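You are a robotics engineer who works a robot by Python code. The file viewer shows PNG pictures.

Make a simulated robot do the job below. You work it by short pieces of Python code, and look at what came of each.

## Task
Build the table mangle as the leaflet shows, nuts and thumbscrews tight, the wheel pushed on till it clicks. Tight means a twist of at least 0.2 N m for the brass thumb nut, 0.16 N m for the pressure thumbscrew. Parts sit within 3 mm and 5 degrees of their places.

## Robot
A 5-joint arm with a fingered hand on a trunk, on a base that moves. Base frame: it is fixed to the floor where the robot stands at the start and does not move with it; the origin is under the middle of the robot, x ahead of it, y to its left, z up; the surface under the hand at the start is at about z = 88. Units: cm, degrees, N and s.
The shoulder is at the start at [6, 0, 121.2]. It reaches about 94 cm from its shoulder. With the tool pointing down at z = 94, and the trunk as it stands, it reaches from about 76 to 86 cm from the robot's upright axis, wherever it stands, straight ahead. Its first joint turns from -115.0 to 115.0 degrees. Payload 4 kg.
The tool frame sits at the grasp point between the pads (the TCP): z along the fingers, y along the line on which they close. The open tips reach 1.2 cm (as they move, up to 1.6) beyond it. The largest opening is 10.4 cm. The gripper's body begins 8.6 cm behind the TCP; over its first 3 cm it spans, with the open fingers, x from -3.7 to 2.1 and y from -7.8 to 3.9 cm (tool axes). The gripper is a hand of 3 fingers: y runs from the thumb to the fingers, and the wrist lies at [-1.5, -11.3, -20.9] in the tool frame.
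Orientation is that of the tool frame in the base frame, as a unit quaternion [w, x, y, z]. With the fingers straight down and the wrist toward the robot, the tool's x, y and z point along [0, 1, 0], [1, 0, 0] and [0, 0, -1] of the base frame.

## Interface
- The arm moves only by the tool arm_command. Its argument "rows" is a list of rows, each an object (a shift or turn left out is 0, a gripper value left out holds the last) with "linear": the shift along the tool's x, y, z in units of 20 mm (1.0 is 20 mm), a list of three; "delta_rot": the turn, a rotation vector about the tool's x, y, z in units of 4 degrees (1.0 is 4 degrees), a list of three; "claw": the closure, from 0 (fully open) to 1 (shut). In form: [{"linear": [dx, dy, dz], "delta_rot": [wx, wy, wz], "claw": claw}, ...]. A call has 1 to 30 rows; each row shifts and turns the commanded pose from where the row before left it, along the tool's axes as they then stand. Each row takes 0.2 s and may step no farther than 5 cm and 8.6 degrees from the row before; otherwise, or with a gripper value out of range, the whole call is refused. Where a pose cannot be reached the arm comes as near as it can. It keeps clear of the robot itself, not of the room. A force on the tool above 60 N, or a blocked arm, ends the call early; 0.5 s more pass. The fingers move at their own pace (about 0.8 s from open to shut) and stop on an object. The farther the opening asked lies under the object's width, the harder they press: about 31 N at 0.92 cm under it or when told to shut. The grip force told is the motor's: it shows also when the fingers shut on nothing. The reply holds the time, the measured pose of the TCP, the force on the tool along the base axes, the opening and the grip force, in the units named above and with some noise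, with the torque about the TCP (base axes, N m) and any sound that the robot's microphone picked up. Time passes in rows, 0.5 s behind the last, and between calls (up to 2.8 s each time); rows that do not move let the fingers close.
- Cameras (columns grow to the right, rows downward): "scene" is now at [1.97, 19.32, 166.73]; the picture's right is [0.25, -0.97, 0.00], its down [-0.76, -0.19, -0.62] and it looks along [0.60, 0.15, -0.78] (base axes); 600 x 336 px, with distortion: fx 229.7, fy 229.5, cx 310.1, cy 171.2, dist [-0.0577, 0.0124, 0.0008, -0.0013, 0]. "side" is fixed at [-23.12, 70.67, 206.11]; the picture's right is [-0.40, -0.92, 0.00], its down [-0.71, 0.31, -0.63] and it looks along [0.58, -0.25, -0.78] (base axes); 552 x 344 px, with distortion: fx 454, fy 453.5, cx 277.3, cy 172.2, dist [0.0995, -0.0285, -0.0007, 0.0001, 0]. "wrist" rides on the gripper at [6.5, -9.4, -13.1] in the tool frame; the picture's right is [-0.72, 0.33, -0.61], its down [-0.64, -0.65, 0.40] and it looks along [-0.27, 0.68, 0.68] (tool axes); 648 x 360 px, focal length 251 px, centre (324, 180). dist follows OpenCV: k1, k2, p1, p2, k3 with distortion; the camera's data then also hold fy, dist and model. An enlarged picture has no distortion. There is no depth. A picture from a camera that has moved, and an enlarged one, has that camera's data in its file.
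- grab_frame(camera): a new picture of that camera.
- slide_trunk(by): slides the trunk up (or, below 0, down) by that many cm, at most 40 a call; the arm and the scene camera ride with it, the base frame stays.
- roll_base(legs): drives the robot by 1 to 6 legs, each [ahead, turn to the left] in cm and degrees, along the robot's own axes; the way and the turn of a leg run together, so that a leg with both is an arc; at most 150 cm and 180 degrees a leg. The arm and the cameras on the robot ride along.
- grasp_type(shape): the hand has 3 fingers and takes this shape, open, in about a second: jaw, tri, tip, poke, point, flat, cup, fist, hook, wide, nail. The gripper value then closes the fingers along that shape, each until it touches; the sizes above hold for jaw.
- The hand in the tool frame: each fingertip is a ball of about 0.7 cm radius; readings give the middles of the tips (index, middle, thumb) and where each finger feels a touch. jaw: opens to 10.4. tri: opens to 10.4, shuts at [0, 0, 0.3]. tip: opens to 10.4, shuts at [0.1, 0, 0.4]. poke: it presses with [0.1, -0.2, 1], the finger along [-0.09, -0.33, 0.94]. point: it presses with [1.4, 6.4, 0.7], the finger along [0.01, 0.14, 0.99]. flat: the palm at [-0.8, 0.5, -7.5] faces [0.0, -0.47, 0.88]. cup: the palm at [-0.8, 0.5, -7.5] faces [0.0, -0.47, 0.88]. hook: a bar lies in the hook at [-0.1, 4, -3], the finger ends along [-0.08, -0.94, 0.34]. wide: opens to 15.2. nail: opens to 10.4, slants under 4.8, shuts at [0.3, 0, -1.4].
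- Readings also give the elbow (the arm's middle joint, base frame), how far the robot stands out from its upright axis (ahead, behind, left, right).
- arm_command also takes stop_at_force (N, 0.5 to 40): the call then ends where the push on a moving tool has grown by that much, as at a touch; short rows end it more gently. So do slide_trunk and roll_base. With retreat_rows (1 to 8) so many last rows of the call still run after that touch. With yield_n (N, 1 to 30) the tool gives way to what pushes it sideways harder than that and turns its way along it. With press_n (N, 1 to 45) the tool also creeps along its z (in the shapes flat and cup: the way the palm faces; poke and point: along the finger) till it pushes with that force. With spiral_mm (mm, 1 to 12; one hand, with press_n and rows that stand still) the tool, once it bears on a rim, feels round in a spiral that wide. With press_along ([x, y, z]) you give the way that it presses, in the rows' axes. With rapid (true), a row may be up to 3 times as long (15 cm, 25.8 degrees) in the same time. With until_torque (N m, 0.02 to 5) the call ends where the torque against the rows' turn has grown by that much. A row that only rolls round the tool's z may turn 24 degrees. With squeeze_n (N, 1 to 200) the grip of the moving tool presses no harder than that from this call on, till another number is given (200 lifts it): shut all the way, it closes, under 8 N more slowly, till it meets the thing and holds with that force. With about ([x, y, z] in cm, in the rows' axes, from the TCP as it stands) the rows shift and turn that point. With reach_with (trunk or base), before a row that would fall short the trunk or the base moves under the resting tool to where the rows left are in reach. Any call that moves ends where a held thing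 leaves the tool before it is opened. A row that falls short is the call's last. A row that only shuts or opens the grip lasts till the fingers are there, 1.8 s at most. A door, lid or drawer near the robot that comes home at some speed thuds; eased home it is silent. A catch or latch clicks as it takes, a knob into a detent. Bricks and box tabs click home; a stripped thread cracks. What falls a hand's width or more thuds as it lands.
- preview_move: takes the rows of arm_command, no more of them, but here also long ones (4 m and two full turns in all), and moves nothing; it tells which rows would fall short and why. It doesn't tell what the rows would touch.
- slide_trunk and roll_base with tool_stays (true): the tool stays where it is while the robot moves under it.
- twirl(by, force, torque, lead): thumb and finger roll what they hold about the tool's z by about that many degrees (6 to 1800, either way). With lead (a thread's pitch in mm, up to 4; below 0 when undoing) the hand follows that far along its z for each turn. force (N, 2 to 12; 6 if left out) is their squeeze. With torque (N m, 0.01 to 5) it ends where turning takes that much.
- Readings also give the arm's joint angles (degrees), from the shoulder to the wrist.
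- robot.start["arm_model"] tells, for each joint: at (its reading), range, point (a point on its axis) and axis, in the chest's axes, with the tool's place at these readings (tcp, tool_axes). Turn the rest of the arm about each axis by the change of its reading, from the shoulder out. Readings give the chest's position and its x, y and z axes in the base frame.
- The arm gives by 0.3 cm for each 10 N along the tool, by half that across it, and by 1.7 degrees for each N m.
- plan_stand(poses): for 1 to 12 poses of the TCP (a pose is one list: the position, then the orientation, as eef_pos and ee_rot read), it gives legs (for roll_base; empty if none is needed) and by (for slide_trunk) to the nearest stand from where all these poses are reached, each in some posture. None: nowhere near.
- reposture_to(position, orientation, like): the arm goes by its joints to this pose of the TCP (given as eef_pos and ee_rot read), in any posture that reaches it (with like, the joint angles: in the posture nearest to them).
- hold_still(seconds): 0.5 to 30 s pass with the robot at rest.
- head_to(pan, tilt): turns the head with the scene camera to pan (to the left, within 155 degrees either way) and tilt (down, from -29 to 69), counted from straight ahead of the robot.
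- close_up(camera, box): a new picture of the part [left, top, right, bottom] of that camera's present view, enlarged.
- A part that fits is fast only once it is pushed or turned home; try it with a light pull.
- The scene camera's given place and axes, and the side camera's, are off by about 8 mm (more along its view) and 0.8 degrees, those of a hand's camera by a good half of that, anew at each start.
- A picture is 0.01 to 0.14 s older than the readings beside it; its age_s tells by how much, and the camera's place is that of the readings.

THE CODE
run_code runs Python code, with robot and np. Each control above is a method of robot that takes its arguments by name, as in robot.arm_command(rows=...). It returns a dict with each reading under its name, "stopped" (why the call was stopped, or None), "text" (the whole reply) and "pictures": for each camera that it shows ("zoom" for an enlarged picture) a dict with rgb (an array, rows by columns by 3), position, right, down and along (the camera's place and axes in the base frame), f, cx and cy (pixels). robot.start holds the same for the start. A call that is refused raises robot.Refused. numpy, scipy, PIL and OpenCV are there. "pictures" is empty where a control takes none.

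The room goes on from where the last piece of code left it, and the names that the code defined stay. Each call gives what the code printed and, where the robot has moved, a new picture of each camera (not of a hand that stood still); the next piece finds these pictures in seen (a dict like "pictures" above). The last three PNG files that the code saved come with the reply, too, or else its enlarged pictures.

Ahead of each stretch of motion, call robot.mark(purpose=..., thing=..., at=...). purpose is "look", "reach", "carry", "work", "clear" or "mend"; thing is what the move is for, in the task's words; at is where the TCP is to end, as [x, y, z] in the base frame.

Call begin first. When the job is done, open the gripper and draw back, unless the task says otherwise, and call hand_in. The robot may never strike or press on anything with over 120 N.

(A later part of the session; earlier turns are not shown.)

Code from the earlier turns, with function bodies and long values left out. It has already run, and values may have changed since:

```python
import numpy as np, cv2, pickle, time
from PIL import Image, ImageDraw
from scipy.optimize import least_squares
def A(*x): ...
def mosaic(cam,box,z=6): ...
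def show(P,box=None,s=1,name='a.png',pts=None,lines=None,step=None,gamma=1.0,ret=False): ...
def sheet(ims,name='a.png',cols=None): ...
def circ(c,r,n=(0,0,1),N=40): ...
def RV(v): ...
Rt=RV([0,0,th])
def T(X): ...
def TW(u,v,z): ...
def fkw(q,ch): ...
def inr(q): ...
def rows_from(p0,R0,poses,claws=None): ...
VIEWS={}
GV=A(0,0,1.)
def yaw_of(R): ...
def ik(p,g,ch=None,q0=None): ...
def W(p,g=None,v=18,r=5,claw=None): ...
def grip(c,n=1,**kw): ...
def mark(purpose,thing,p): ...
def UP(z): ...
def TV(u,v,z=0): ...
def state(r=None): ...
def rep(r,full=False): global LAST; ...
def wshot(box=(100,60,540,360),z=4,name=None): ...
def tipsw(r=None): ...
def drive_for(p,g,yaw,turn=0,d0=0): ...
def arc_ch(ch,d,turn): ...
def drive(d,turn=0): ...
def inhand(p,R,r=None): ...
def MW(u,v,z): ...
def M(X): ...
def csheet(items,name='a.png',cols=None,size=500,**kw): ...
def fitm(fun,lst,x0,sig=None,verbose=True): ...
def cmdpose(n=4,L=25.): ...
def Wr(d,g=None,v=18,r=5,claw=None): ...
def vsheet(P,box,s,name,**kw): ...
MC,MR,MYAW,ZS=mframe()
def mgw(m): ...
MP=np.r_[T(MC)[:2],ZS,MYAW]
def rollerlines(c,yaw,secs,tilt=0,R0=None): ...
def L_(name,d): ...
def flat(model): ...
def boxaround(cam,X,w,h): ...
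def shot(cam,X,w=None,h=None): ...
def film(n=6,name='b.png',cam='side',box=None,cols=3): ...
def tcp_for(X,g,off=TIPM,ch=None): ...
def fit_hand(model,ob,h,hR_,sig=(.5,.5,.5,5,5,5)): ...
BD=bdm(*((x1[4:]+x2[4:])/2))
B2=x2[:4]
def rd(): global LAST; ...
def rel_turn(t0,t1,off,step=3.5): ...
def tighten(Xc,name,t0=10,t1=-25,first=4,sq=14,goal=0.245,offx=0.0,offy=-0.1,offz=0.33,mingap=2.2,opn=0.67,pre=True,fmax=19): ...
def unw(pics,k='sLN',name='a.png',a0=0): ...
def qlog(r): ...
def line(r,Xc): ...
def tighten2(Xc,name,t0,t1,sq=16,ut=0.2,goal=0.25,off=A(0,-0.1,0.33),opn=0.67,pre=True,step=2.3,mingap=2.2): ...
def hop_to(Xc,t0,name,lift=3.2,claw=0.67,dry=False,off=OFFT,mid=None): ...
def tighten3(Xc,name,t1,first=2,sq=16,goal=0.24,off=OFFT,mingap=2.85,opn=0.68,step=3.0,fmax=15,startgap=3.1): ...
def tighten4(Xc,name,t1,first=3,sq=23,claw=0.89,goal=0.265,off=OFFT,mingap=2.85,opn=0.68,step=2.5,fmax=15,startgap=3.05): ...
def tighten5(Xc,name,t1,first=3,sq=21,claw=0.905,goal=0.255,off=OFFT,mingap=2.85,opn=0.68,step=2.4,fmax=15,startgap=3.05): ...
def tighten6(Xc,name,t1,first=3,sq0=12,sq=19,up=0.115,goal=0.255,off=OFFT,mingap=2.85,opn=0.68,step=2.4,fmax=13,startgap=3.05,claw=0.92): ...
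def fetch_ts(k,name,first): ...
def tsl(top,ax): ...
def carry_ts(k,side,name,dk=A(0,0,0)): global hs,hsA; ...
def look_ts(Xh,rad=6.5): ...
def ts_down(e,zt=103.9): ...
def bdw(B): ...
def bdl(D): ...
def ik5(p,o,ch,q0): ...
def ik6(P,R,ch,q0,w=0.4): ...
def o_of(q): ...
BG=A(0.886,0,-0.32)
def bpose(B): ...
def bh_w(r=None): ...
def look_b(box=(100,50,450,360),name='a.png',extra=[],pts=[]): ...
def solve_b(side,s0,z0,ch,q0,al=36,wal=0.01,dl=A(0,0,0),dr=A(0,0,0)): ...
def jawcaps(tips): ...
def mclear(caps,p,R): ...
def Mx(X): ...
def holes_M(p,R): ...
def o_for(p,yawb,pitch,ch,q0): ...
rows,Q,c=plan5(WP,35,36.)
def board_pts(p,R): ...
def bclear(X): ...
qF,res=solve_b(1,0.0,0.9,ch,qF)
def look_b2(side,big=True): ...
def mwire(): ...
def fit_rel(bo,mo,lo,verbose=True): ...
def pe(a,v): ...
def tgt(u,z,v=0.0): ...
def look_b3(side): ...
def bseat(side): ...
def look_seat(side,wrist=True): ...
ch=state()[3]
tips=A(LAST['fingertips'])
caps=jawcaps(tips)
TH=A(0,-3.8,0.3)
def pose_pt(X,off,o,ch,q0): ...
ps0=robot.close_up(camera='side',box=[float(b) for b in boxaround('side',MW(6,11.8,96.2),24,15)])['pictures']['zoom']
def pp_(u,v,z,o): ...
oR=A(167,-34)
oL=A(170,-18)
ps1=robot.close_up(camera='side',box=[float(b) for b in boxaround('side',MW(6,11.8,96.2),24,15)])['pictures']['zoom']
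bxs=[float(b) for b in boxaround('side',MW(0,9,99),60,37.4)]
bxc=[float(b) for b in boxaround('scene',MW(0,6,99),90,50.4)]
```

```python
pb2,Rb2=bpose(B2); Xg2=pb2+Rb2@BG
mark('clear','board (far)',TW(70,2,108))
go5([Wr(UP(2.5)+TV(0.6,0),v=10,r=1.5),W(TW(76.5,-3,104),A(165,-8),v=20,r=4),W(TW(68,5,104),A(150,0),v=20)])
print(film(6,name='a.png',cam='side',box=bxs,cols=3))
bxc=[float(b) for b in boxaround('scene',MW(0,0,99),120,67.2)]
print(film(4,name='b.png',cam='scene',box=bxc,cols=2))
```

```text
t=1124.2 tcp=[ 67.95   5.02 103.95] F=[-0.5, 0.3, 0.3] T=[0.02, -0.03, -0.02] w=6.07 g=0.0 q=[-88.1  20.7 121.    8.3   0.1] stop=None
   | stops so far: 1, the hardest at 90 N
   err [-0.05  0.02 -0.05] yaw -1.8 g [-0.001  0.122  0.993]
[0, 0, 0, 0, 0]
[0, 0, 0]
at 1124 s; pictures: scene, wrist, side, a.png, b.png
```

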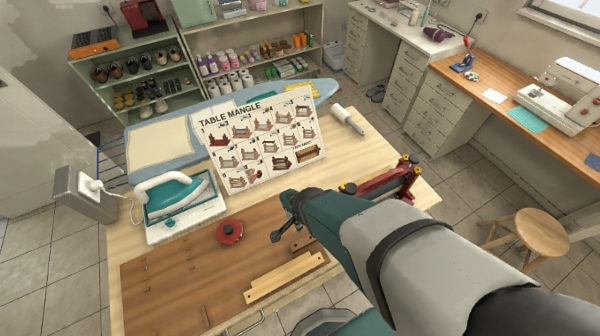

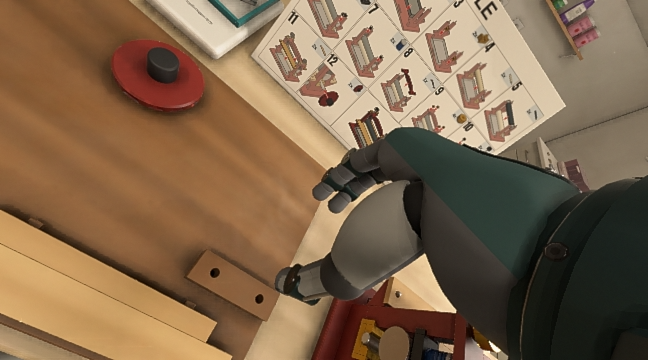

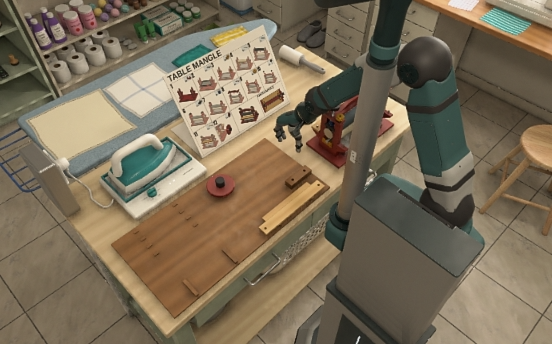

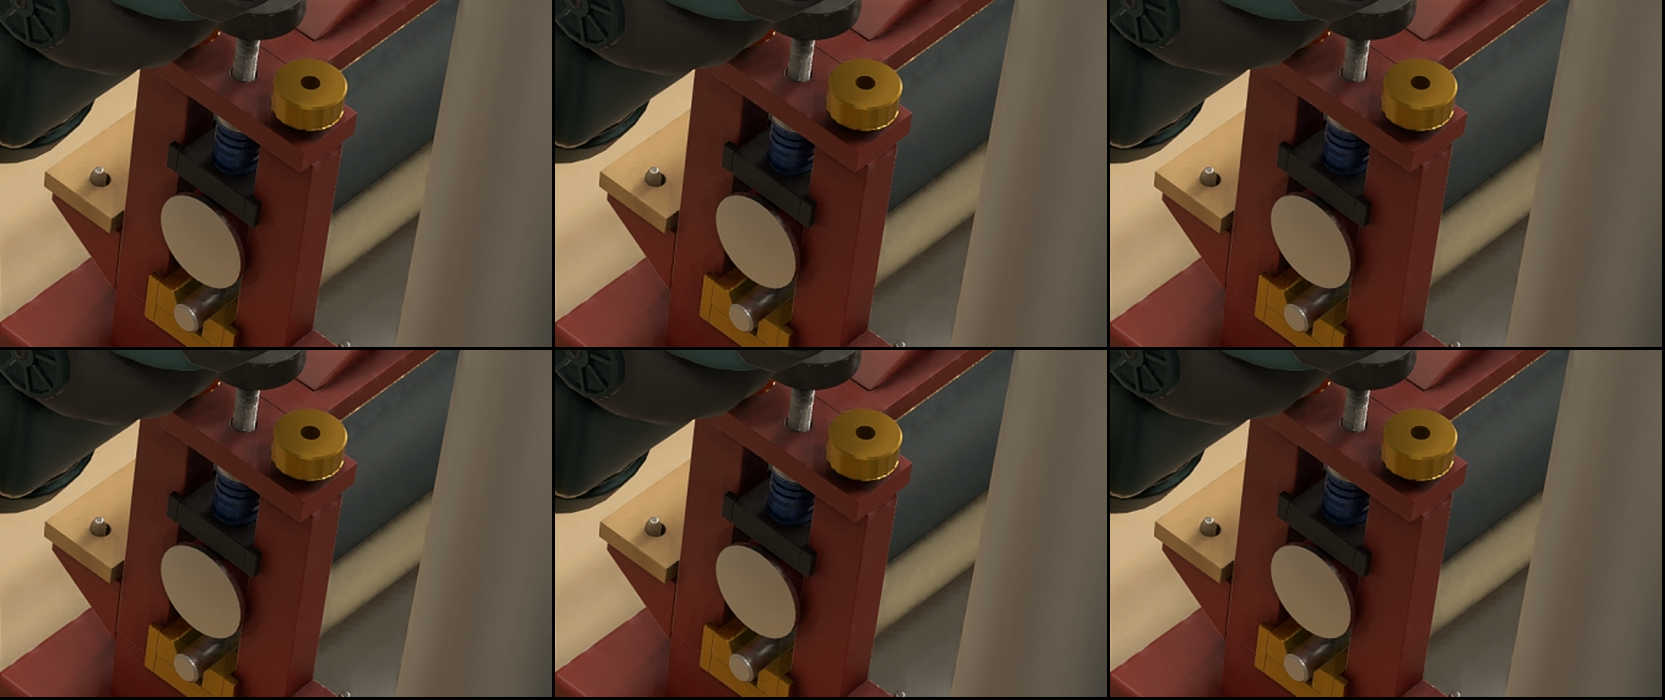

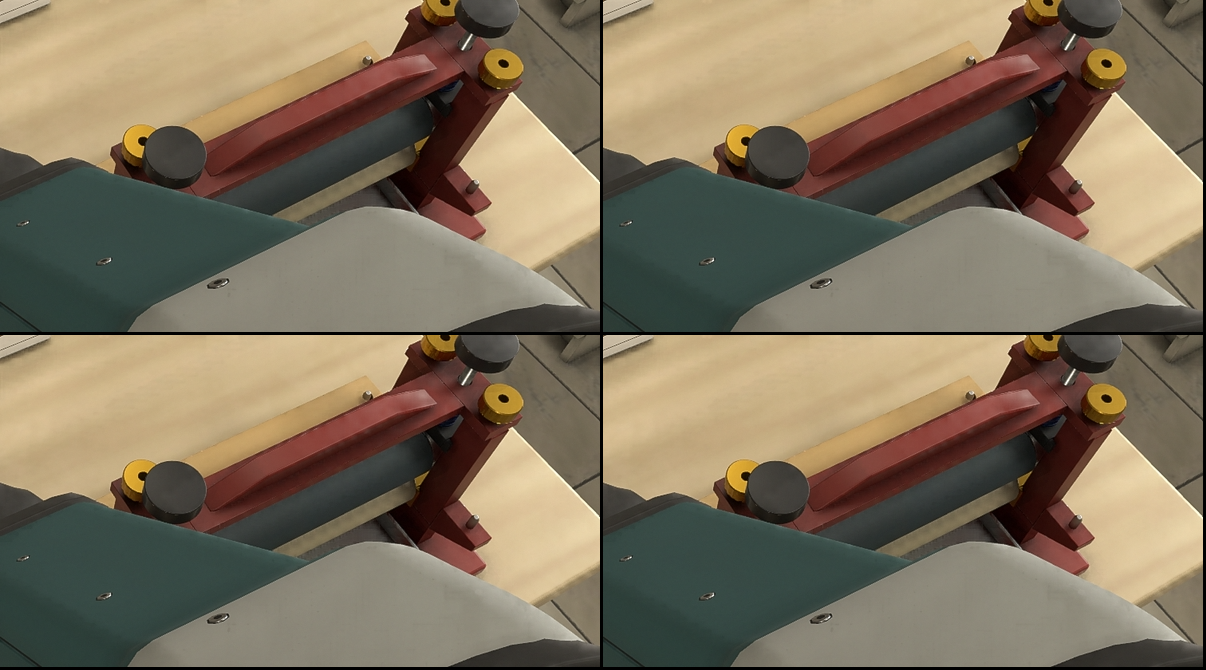

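```python
Xg2=pb2+Rb2@BG; pG=tcp_for(Xg2+UP(-0.04),GV,A(-0.12,-0.2,0.33))
d,q,e,c=drive_for(pG,GV,B2[3]+1.8,d0=-5); print(d,q,c)
mark('reach','board (near)',pG)
drive(d)
pG=tcp_for(Xg2+UP(-0.04),GV,A(-0.12,-0.2,0.33)); oV=o_of(ik(pG,GV)[0])
go5([W(pG+UP(7)+TV(0.5,0),oV,v=20,r=4,claw=0.345),W(pG+UP(2.0),oV,v=10,r=0.8),W(pG,oV,v=4)],squeeze_n=15)
Pw=wshot((100,50,450,360),3.5); D=bdw(B2)
vsheet(Pw,None,1.0,'a.png',gamma=0.8,lines=bdl(D)+[circ(D['hp'],0.39),circ(D['hm'],0.39)],pts=list(tipsw()))
print([(Rb2.T@(t-pb2)).round(2) for t in tipsw()])
def whole(cam,name,size=1300):
    Pd=mosaic(cam,boxaround(cam,MW(0,0,99),110 if cam=='side' else 140,110 if cam=='side' else 130)); G=mgw(MP)
    L=[circ(MW(0,s*11.8,110.15),1.8) for s in(1,-1)]+rollerlines(MW(0,0,98.5),0,[(10.3,2.0),(-10.3,2.0),(13.3,1.75)],R0=MR)+[circ(MW(0,s*11.8,104.1),0.9) for s in(1,-1)]
    csheet([(Pd,MW(0,0,99),18.5)],name,size=size,gamma=0.65,lines=L,pts=[G[k] for k in G if k[0] in 'd']); return Pd
Pd=whole('side','b.png')
```

```text
-6.0 [-91.9  35.9 141.4 -34.4  -0. ] [ 18.78  16.98 121.19]
t=1125.6 tcp=[ 67.96  10.97 103.95] F=[-0.2, -0.1, 0.6] T=[-0.02, -0.05, 0.0] w=6.07 g=0.0 q=[-88.1  20.7 121.    8.3   0.1] stop=None
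   | stops so far: 1, the hardest at 90 N
   base [ 18.82  16.93 121.19] -89.83
t=1128.0 tcp=[58.29 13.97 90.25] F=[-0.3, 0.5, -0.5] T=[0.02, 0.01, 0.02] w=6.98 g=0.0 q=[-92.   36.  141.6 -34.6   0. ] stop=None
   | stops so far: 1, the hardest at 90 N
   err [-0.09  0.04 -0.05] yaw 2.17 g [-0.  0.  1.]
[array([ 4.96,  0.84, -0.51]), array([ 5.13, -0.76, -0.55]), array([-3.19,  0.01, -0.4 ])]
at 1128 s; pictures: scene, wrist, side, a.png, b.png
```

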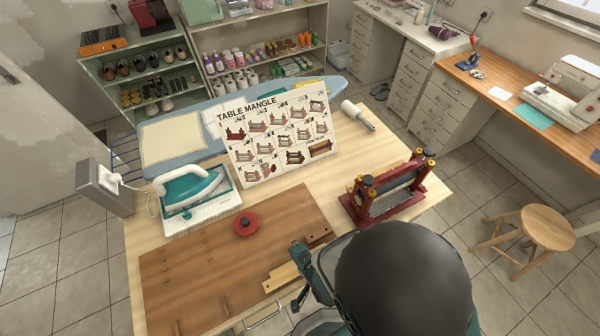

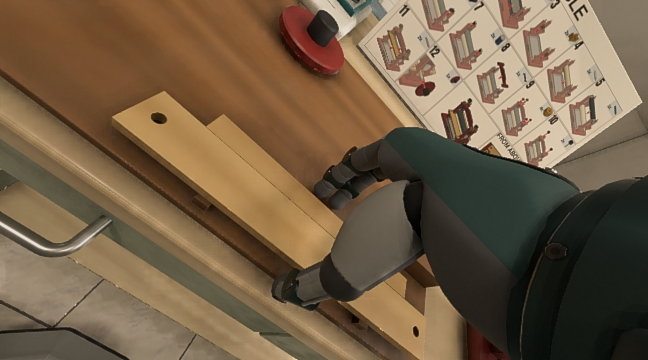

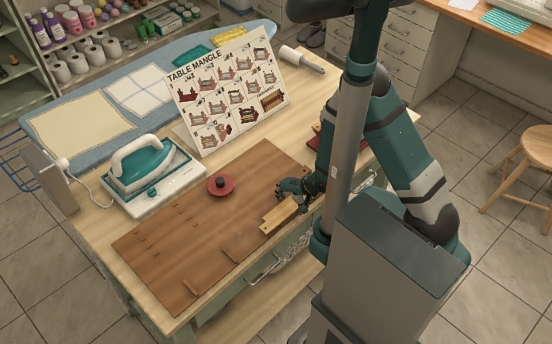

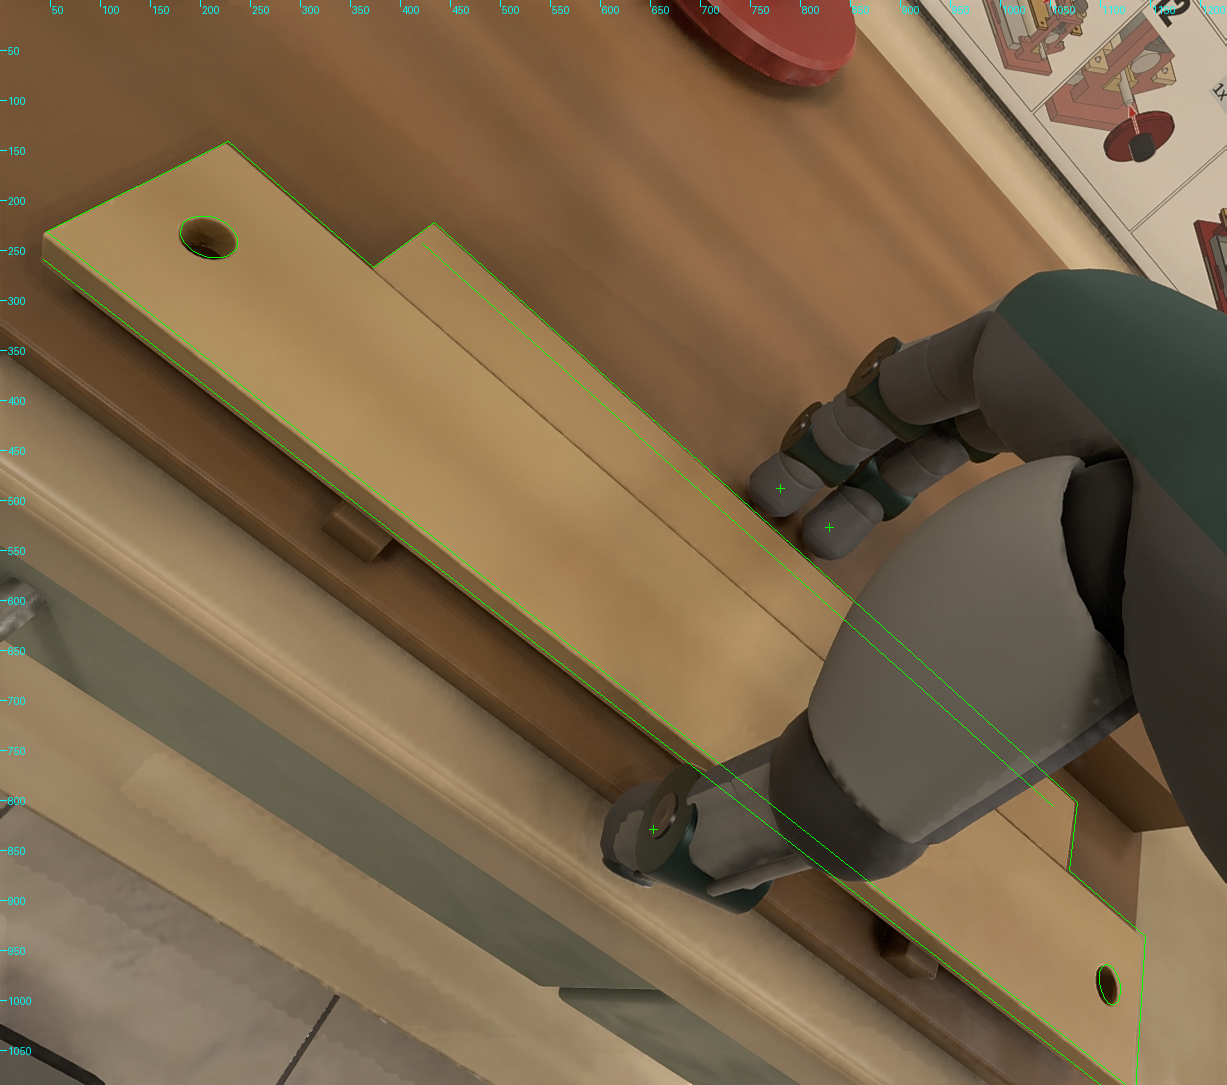

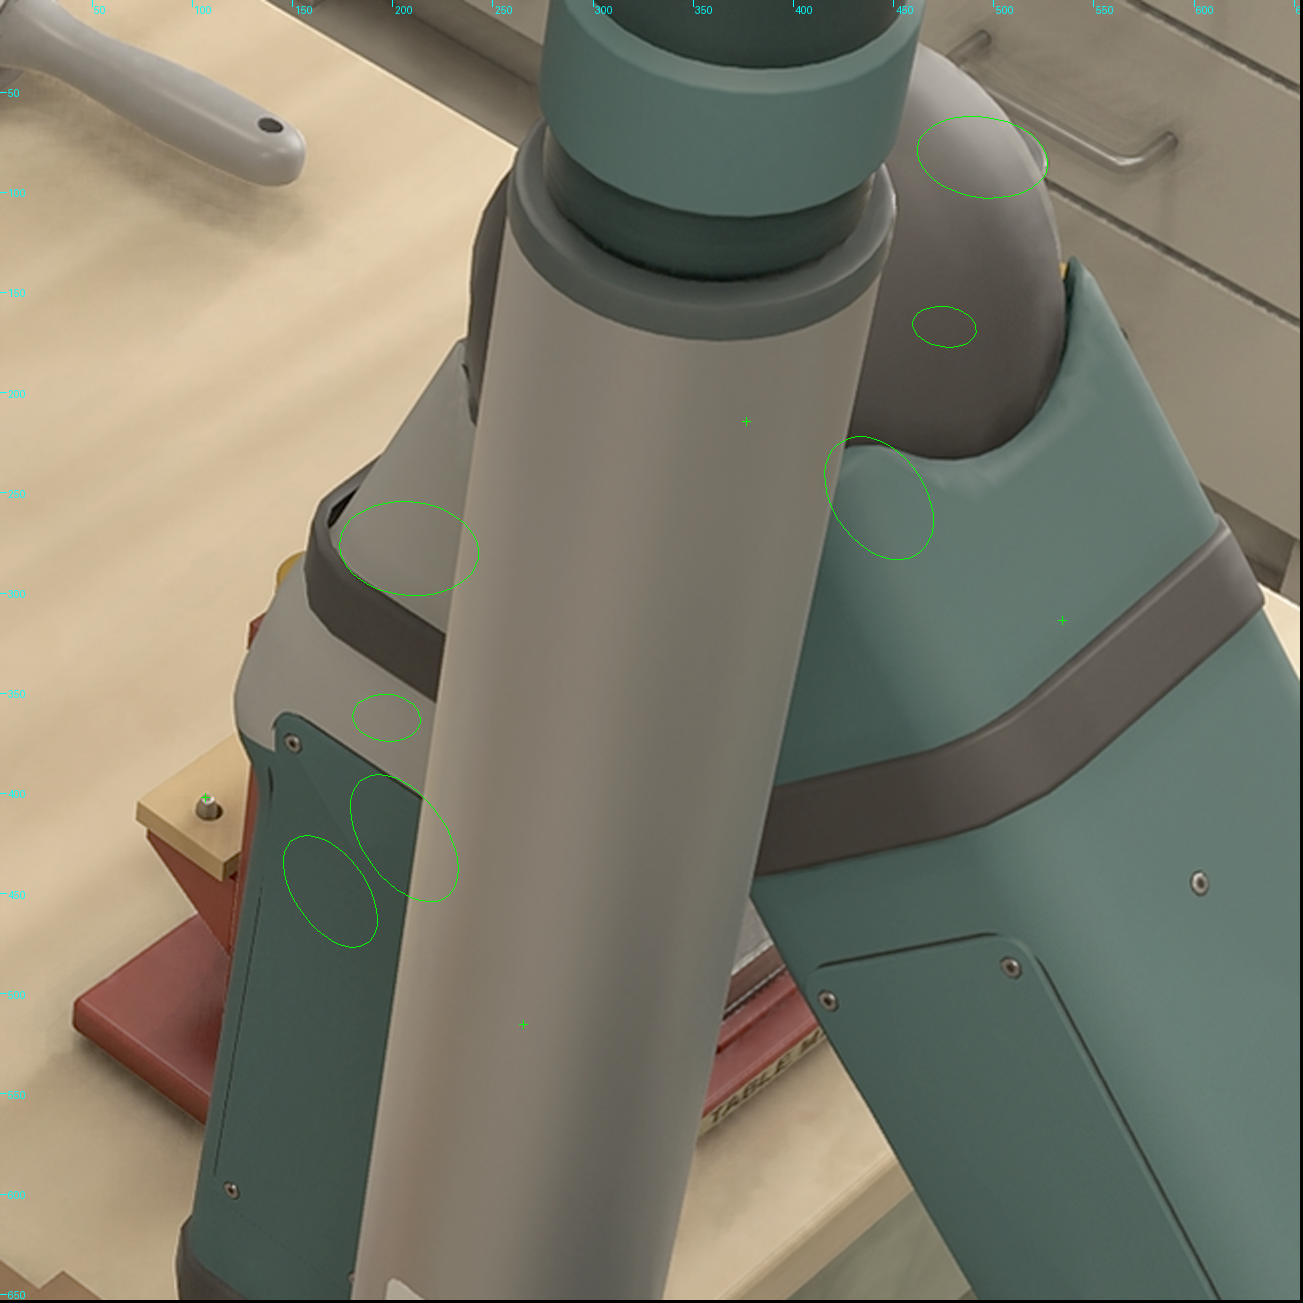

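```python
x=fitm(flat(BD),L_('a.png',{'hp':(208,238),'kp':(45,233),'fp':(227,143),'rp':(373,268),'tp':(434,225),'hm':(1107,984),'fm':(1142,935),'rm':(1069,870),'tm':(1075,801)}),B2,sig=(.3,.3,.15,1))
B2k=x; pb2,Rb2=bpose(B2k); print([(Rb2.T@(t-pb2)).round(2) for t in tipsw()])
Ps=whole('scene','b.png')
```

```text
fit [57.31 13.81 90.27  0.36] res [ 0.4  0.2  0.2  0.3  0.2  0.2 -0.7  0.1 -0.4 -1.   0.3 -0.7  0.9  0.6 -1.8 -0.3  0.5  0.5]
[array([ 4.95,  0.82, -0.45]), array([ 5.12, -0.78, -0.49]), array([-3.2 , -0.  , -0.34])]
at 1128 s; pictures: b.png
```

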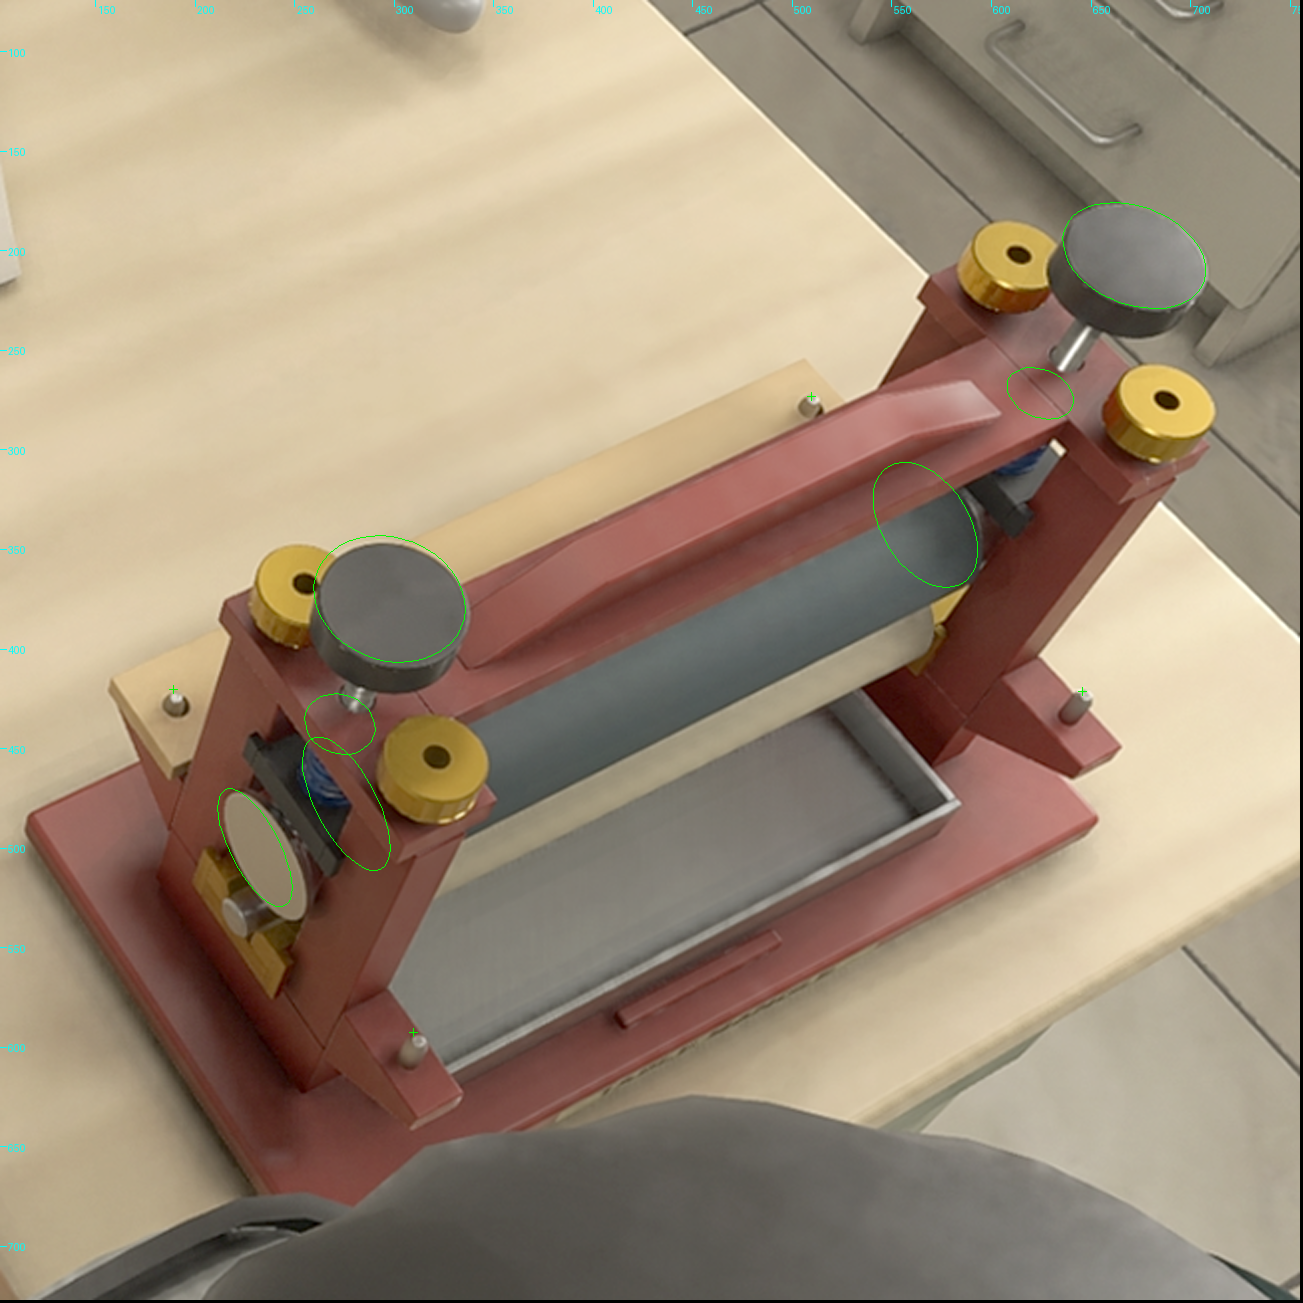

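```python
go5([Wr(UP(0.13),v=2,claw=0.42)],squeeze_n=15)
grip(1.0,2,squeeze_n=15); print(LAST['fingertips'])
hb,hbR=inhand(pb2,Rb2); f=A(LAST['fingertips']); hb[1]=((f[0][1]+f[1][1])/2-0.43-3.453+f[2][1]+0.59+1.677)/2; print(hb)
if f[0][1]-f[2][1]>5.4:
    mark('carry','board (near)',MW(-5.7,0,97.5))
    rep(robot.slide_trunk(by=14.0)); print(LAST['fingertips'])
Pw=look_b(box=(90,50,450,360))
```

```text
t=1128.7 tcp=[58.4  13.97 90.42] F=[-0.4, 0.9, -0.4] T=[0.03, -0.06, 0.0] w=6.37 g=5.2 q=[-92.   35.7 141.6 -34.4   0. ] stop=None
   | stops so far: 1, the hardest at 90 N
   err [ 0.07  0.05 -0.07] yaw 2.17 g [-0.    -0.002  1.   ]
t=1130.0 tcp=[58.35 13.97 90.35] F=[-0.12, -0.2, 0.24] T=[0.05, -0.01, 0.02] w=4.51 g=15.1 q=[-92.   35.8 141.6 -34.4   0. ] stop=None
   | touch: [[0.59, 2.48, 0.42], [-1.06, 2.49, 0.4], [0.02, -2.71, 0.28]]
   | stops so far: 1, the hardest at 90 N
[[0.59, 2.96, 0.38], [-1.04, 2.95, 0.34], [-0.02, -3.21, 0.21]]
[-0.123 -0.935  0.079]
t=1132.2 tcp=[ 58.44  13.97 104.38] F=[0.0, -0.4, -0.6] T=[-0.02, -0.01, 0.03] w=4.49 g=15.1 q=[-92.   35.8 141.5 -34.4   0. ] stop=None
   | touch: [[0.61, 2.5, 0.45], [-1.11, 2.38, 0.36], [0.05, -2.69, 0.25]]
   | stops so far: 1, the hardest at 90 N
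[[0.5, 2.9, 0.44], [-1.1, 2.86, 0.33], [-0.02, -3.21, 0.21]]
at 1132 s; pictures: scene, wrist, side, a.png
```

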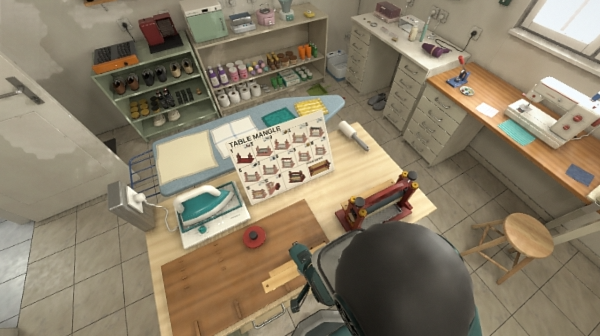

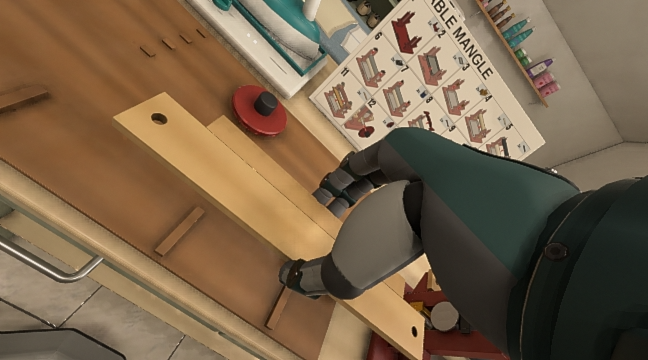

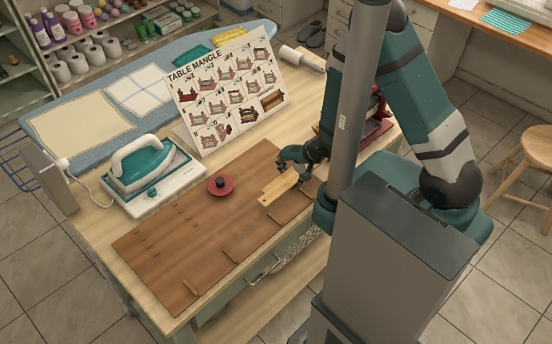

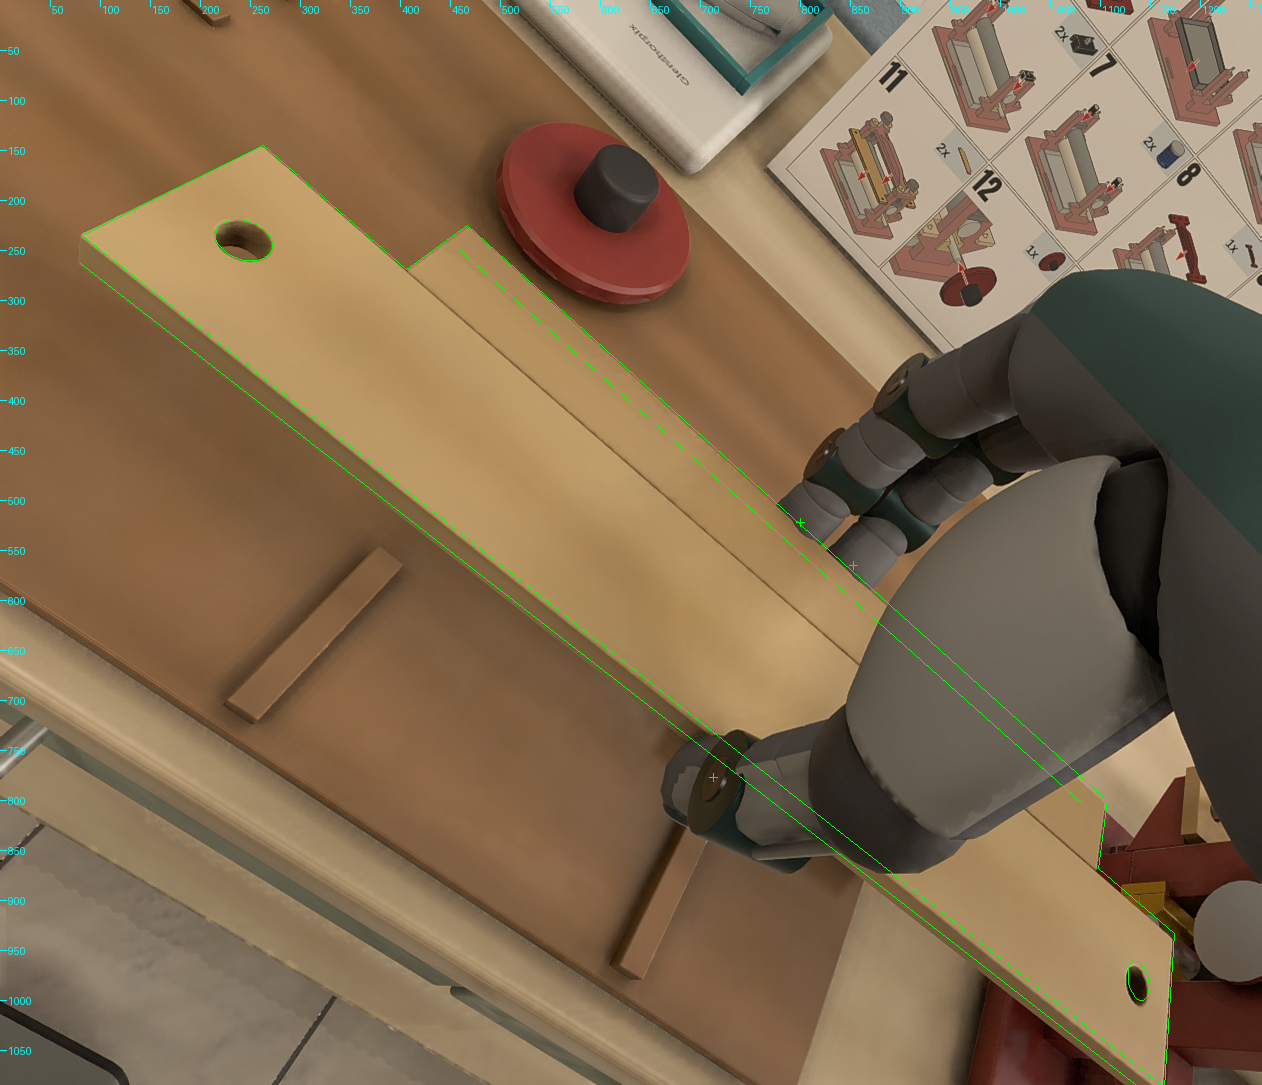

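```python
hb,hbR=fit_hand(BD,L_('a.png',{'hp':(244,240),'kp':(82,235),'kbp':(79,263),'fp':(262,146),'rp':(406,270),'tp':(467,227),'hm':(1137,985),'fm':(1174,936),'rm':(1099,869),'tm':(1106,801)}),hb,hbR,sig=(.3,.3,.15,3,3,3))
print(hb,hbR); ch=state()[3]
def stand_near(al=36,s0=0.03,z0=-0.3,d0=35):
    ch=state()[3]
    def f(x):
        p,R=fkw(x[:5],arc_ch(ch,x[5],0)); l,r,a=holes_M(p,R); t=lambda v:A(-(6.0-s0),v,96.78+z0)
        return np.r_[l-t(11.8),r-t(-11.8),(a-al)*0.1]
    s=least_squares(f,A(-88,73,135,-100,0,d0)); return s.x[:5],s.x[5],s.fun
for al in (33,35,37):
    q,d,res=stand_near(al); c=arc_ch(ch,d,0); p,R=fkw(q,c); print(al,q.round(1),round(d,2),res.round(2),M(p))
    for op in (0,0.6): 
        cl=mclear(jawcaps(A(LAST['fingertips'])+A([[0,op,0],[0,op,0],[0,-op,0]])),p,R); print('   ',{k:v for k,v in cl.items() if v[1]<1.5})
q,d,res=stand_near(36); c=arc_ch(ch,d,0); oN=o_of(q); pPre=MW(-10.0,0,101.3); qq,e=ik5(pPre,oN,c,q); print(qq,e,oN)
pp=ch[0]+ch[1]@(c[1].T@(pPre-c[0])); print(T(pp))
rows,Q,cc=plan5([W(pp,oN,v=14)]); print(len(rows),robot.preview_move(rows=rows)['text'])
p,R=fkw(qq,c); print(bclear(board_pts(p,R)),board_pts(p,R).min(0),board_pts(p,R).max(0),mclear(jawcaps(LAST['fingertips']),p,R))
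```

```text
fit [ 0.01 -0.03  0.01  0.29 -0.04  0.13] res [-0.2  0.1 -0.1  0.1  0.2 -0.1  0.3  0.1 -0.2  0.1 -0.  -0.6  0.9 -1.5 -0.1 -0.  -1.1  0.7  0.4  0.9]
[-0.109 -0.961  0.087] [[-0.034  0.999  0.001]
 [ 0.999  0.034  0.005]
 [ 0.005  0.001 -1.   ]]
33 [-90.1  72.  135.7 -98.   -1.1] 36.46 [-0.  0. -0. -0.  0. -0.  0.] [-5.62  0.14 97.69]
    {'i2': ('upper', 0.57), 'i3': ('upper', 0.28), 'm2': ('upper', 0.56), 'm3': ('upper', 0.33)}
    {'i1': ('bar', 1.25), 'i2': ('upper', 0.41), 'i3': ('upper', -0.15), 'm1': ('bar', 1.21), 'm2': ('upper', 0.4), 'm3': ('upper', -0.08)}
35 [ -90.    73.7  135.1 -101.1   -1.1] 36.44 [-0.  0.  0. -0. -0.  0.  0.] [-5.66  0.14 97.7 ]
    {'i2': ('upper', 0.75), 'i3': ('upper', 0.37), 'm2': ('upper', 0.74), 'm3': ('upper', 0.44)}
    {'i1': ('bar', 1.3), 'i2': ('upper', 0.61), 'i3': ('upper', -0.02), 'm1': ('bar', 1.25), 'm2': ('upper', 0.6), 'm3': ('upper', 0.06)}
37 [ -90.    75.4  134.4 -104.1   -1.2] 36.43 [-0. -0. -0. -0. -0. -0. -0.] [-5.7   0.14 97.71]
    {'i2': ('upper', 0.93), 'i3': ('upper', 0.48), 'm2': ('upper', 0.91), 'm3': ('upper', 0.56)}
    {'i1': ('bar', 1.38), 'i2': ('upper', 0.81), 'i3': ('upper', 0.12), 'm1': ('bar', 1.33), 'm2': ('upper', 0.81), 'm3': ('upper', 0.2)}
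[ -89.961   71.913  144.681 -109.881   -1.161] 2.2765799233284228e-14 [106.713  -1.161]
[ 55.66  12.48 101.3 ]
Traceback (most recent call last):
  File "code262", line 15, in <module>
    rows,Q,cc=plan5([W(pp,oN,v=14)]); print(len(rows),robot.preview_move(rows=rows)['text'])
              ~~~~~^^^^^^^^^^^^^^^^^
RuntimeError: unreachable [ 57.42  13.4  103.3 ] q=[-91.26   44.667 147.106 -61.512  -0.481] e=1.0217001697593953e-12
at 1132 s; pictures: scene, wrist, side
```

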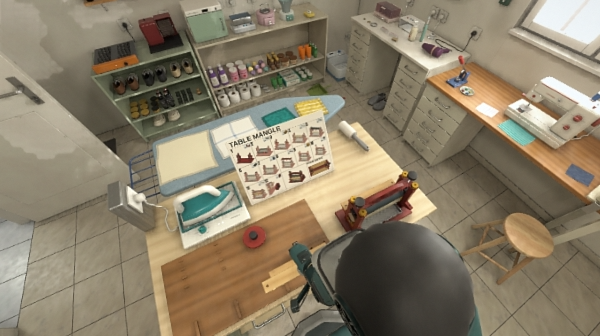

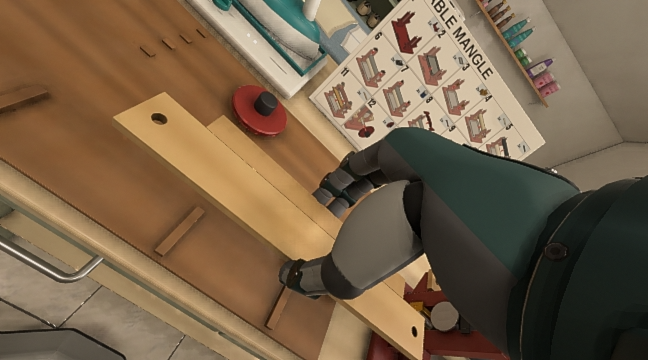

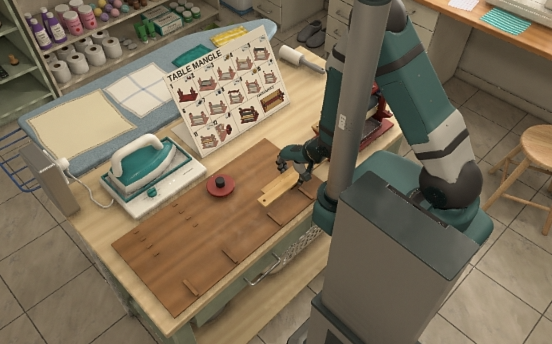

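```python
q,d,res=stand_near(37); c=arc_ch(ch,d,0); oN=o_of(q); pPre=MW(-9.7,0,101.0); qq,e=ik5(pPre,oN,c,q); print(qq,e,oN,d)
pp=ch[0]+ch[1]@(c[1].T@(pPre-c[0]))
WP=[W(TW(58.0,13.2,100.3),A(124,-0.6),v=14,r=3),W(pp,oN,v=14)]
rows,Q,cc=plan5(WP); print(len(rows),Q.max(0),Q.min(0)); tx=robot.preview_move(rows=rows)['text']; print(tx)
p,R=fkw(qq,c); bp=board_pts(p,R); print(bclear(bp),bp.min(0),bp.max(0)); print('hand max u',max(M(p+R@x)[0]+r for a,b,r in jawcaps(LAST['fingertips']).values() for x in(a,b)))
if tx.startswith('every row'):
    go5(WP); print(LAST['fingertips'])
    Pw=look_b(box=(90,50,450,360))
```

```text
[ -89.944   73.081  143.532 -110.899   -1.184] 2.0486136491399566e-08 [105.713  -1.184] 36.42913147612429
9 [-89.944  73.081 144.786 -34.413  -0.115] [ -91.914   35.744  141.61  -110.899   -1.184]
would fall short: row 4, 5, 6, 7, 8 (row 4: the arm would meet the robot's body; short by 1.0 cm and 5.0 degrees; the last pose is in reach with the trunk moved by 10.0 cm; with reach_with the robot looks for a place from which the rows are in reach)
fingertips at the last pose, as now bent (base frame): [[50.4, 32.3, 102.5], [51.0, 30.8, 102.5], [46.0, 30.1, 98.9]]
('post-1', 3.34) [-11.769 -13.112  98.757] [ -7.2    12.832 102.427]
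hand max u -6.16
at 1132 s; pictures: scene, wrist, side
```

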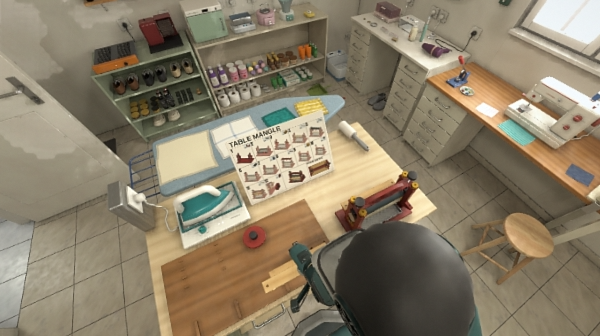

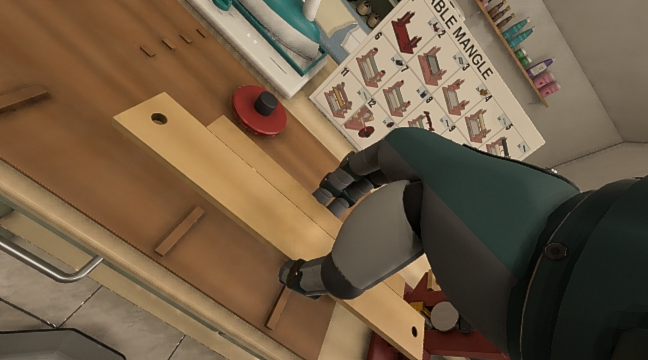

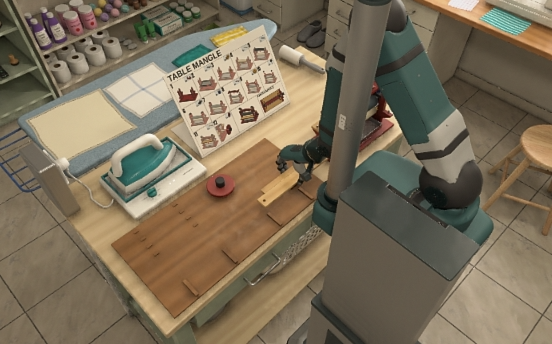

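```python
def pv_q(qs,n=6):
    """preview a joint path (list of joint vectors) from the present stand"""
    Pa,Ra,q,ch=state(); P0,R0=cmdpose(); q=ik6(P0,R0,ch,q)[0]; poses=[]; a=q
    for b in qs:
        for t in np.linspace(0,1,n+1)[1:]: poses.append(fkw(a+(A(b)-a)*t,ch))
        a=A(b)
    return robot.preview_move(rows=rows_from(P0,fkw(q,ch)[1],poses))['text'].split('\n')[0]
def chat(u,v,hd,z): return TW(u,v,z),Rt@RV([0,0,hd])
z0=ch[0][2]; print(z0)
for hd in (-90,-70):
  for dz,du in ((0,4),(0,8),(0,12),(10,0),(5,5),(-14,12)):
    sh=A(18.8-du,-25.5); cc=sh-6*A(np.cos(np.radians(hd)),np.sin(np.radians(hd))); c=chat(cc[0],cc[1],hd,z0+dz)
    q1,e1=ik5(MW(-9.7,0,101),oN,c,A(hd,70,135,-100,0)); q2,e2=ik5(MW(-5.7,0.14,97.7),oN,c,q1)
    print(hd,dz,du,q1.round(0),q2.round(0),'|',pv_q([q2,q1])[:150] if inr(q1) and inr(q2) else 'range')
```

```text
135.18650606895045
-90 0 4 [ -90.   69.  139. -102.   -1.] [-90.  73. 130. -96.  -1.] | would fall short: row 10, 11, 12 (row 10: the arm would meet the robot's body; short by 0.7 cm and 0.0 degrees; the last pose is in reach with the tru
-90 0 8 [-90.  67. 134. -95.  -1.] [-90.  71. 124. -90.  -1.] | every row is in reach
-90 0 12 [-90.  65. 129. -88.  -1.] [-90.  70. 118. -83.  -1.] | every row is in reach
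-90 10 0 [ -90.   90.  127. -111.   -1.] [ -90.   92.  117. -104.   -1.] | every row is in reach
-90 5 5 [ -90.   78.  130. -102.   -1.] [-90.  81. 121. -96.  -1.] | every row is in reach
-90 -14 12 [-90.  37. 142. -73.  -1.] [-90.  45. 133. -72.  -1.] | every row is in reach
-70 0 4 [ -70.   69.  139. -102.   -1.] [-70.  73. 130. -96.  -1.] | would fall short: row 8, 9, 10, 11, 12 (row 8: the arm would meet the robot's body; short by 0.5 cm and 0.0 degrees; the last pose is in reach with th
-70 0 8 [-70.  67. 134. -95.  -1.] [-70.  71. 124. -90.  -1.] | would fall short: row 12 (row 12: the arm would meet the robot's body; short by 0.5 cm and 0.0 degrees; the last pose is in reach with the trunk moved
-70 0 12 [-70.  65. 129. -88.  -1.] [-70.  70. 118. -83.  -1.] | every row is in reach
-70 10 0 [ -70.   90.  127. -111.   -1.] [ -70.   92.  117. -104.   -1.] | every row is in reach
-70 5 5 [ -70.   78.  130. -102.   -1.] [-70.  81. 121. -96.  -1.] | every row is in reach
-70 -14 12 [-70.  37. 142. -73.  -1.] [-70.  45. 133. -72.  -1.] | every row is in reach
at 1132 s; pictures: scene, wrist, side
```

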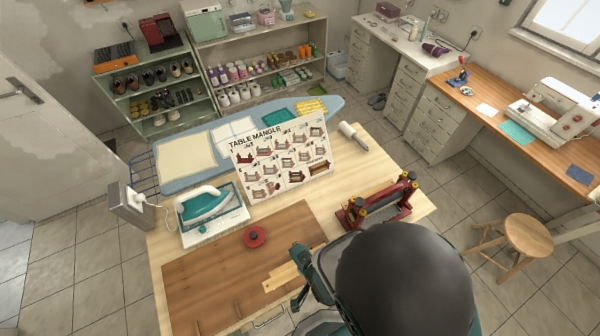

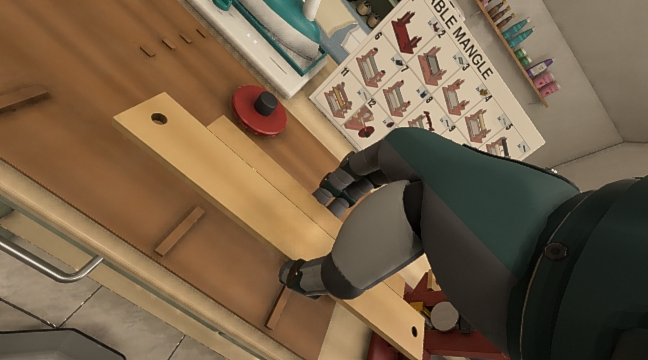

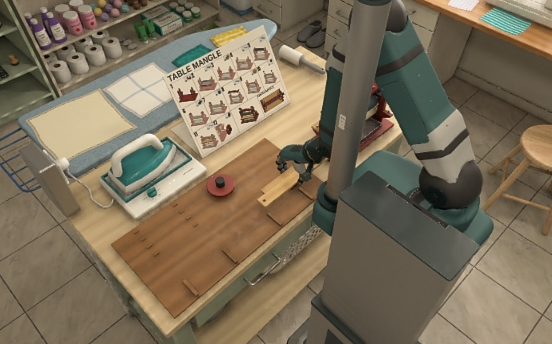

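```python
WH=TW(79.3,24.67,92.7); X=WH-UP(1.8)
Pw=wshot((215,70,305,150),6); Ps=shot('scene',X); Pd=shot('side',X)
L=[circ(WH,1.45),circ(WH-UP(2.4),1.45),circ(WH-UP(2.4),4.1),circ(WH-UP(3.4),4.1)]
it=[(Pw,X,5.2),(Ps,X,5.2),(Pd,X,5.2)]
try: it.append((VIEWS['Wwh'],X,5.2))
except Exception as e: print(e)
csheet(it,'a.png',cols=2,size=800,gamma=0.6,lines=L)
Pl=mosaic('wrist',[325,85,400,150],z=6); show(Pl,None,2,'b.png',gamma=0.8)
```

```text
at 1132 s; pictures: a.png, b.png
```

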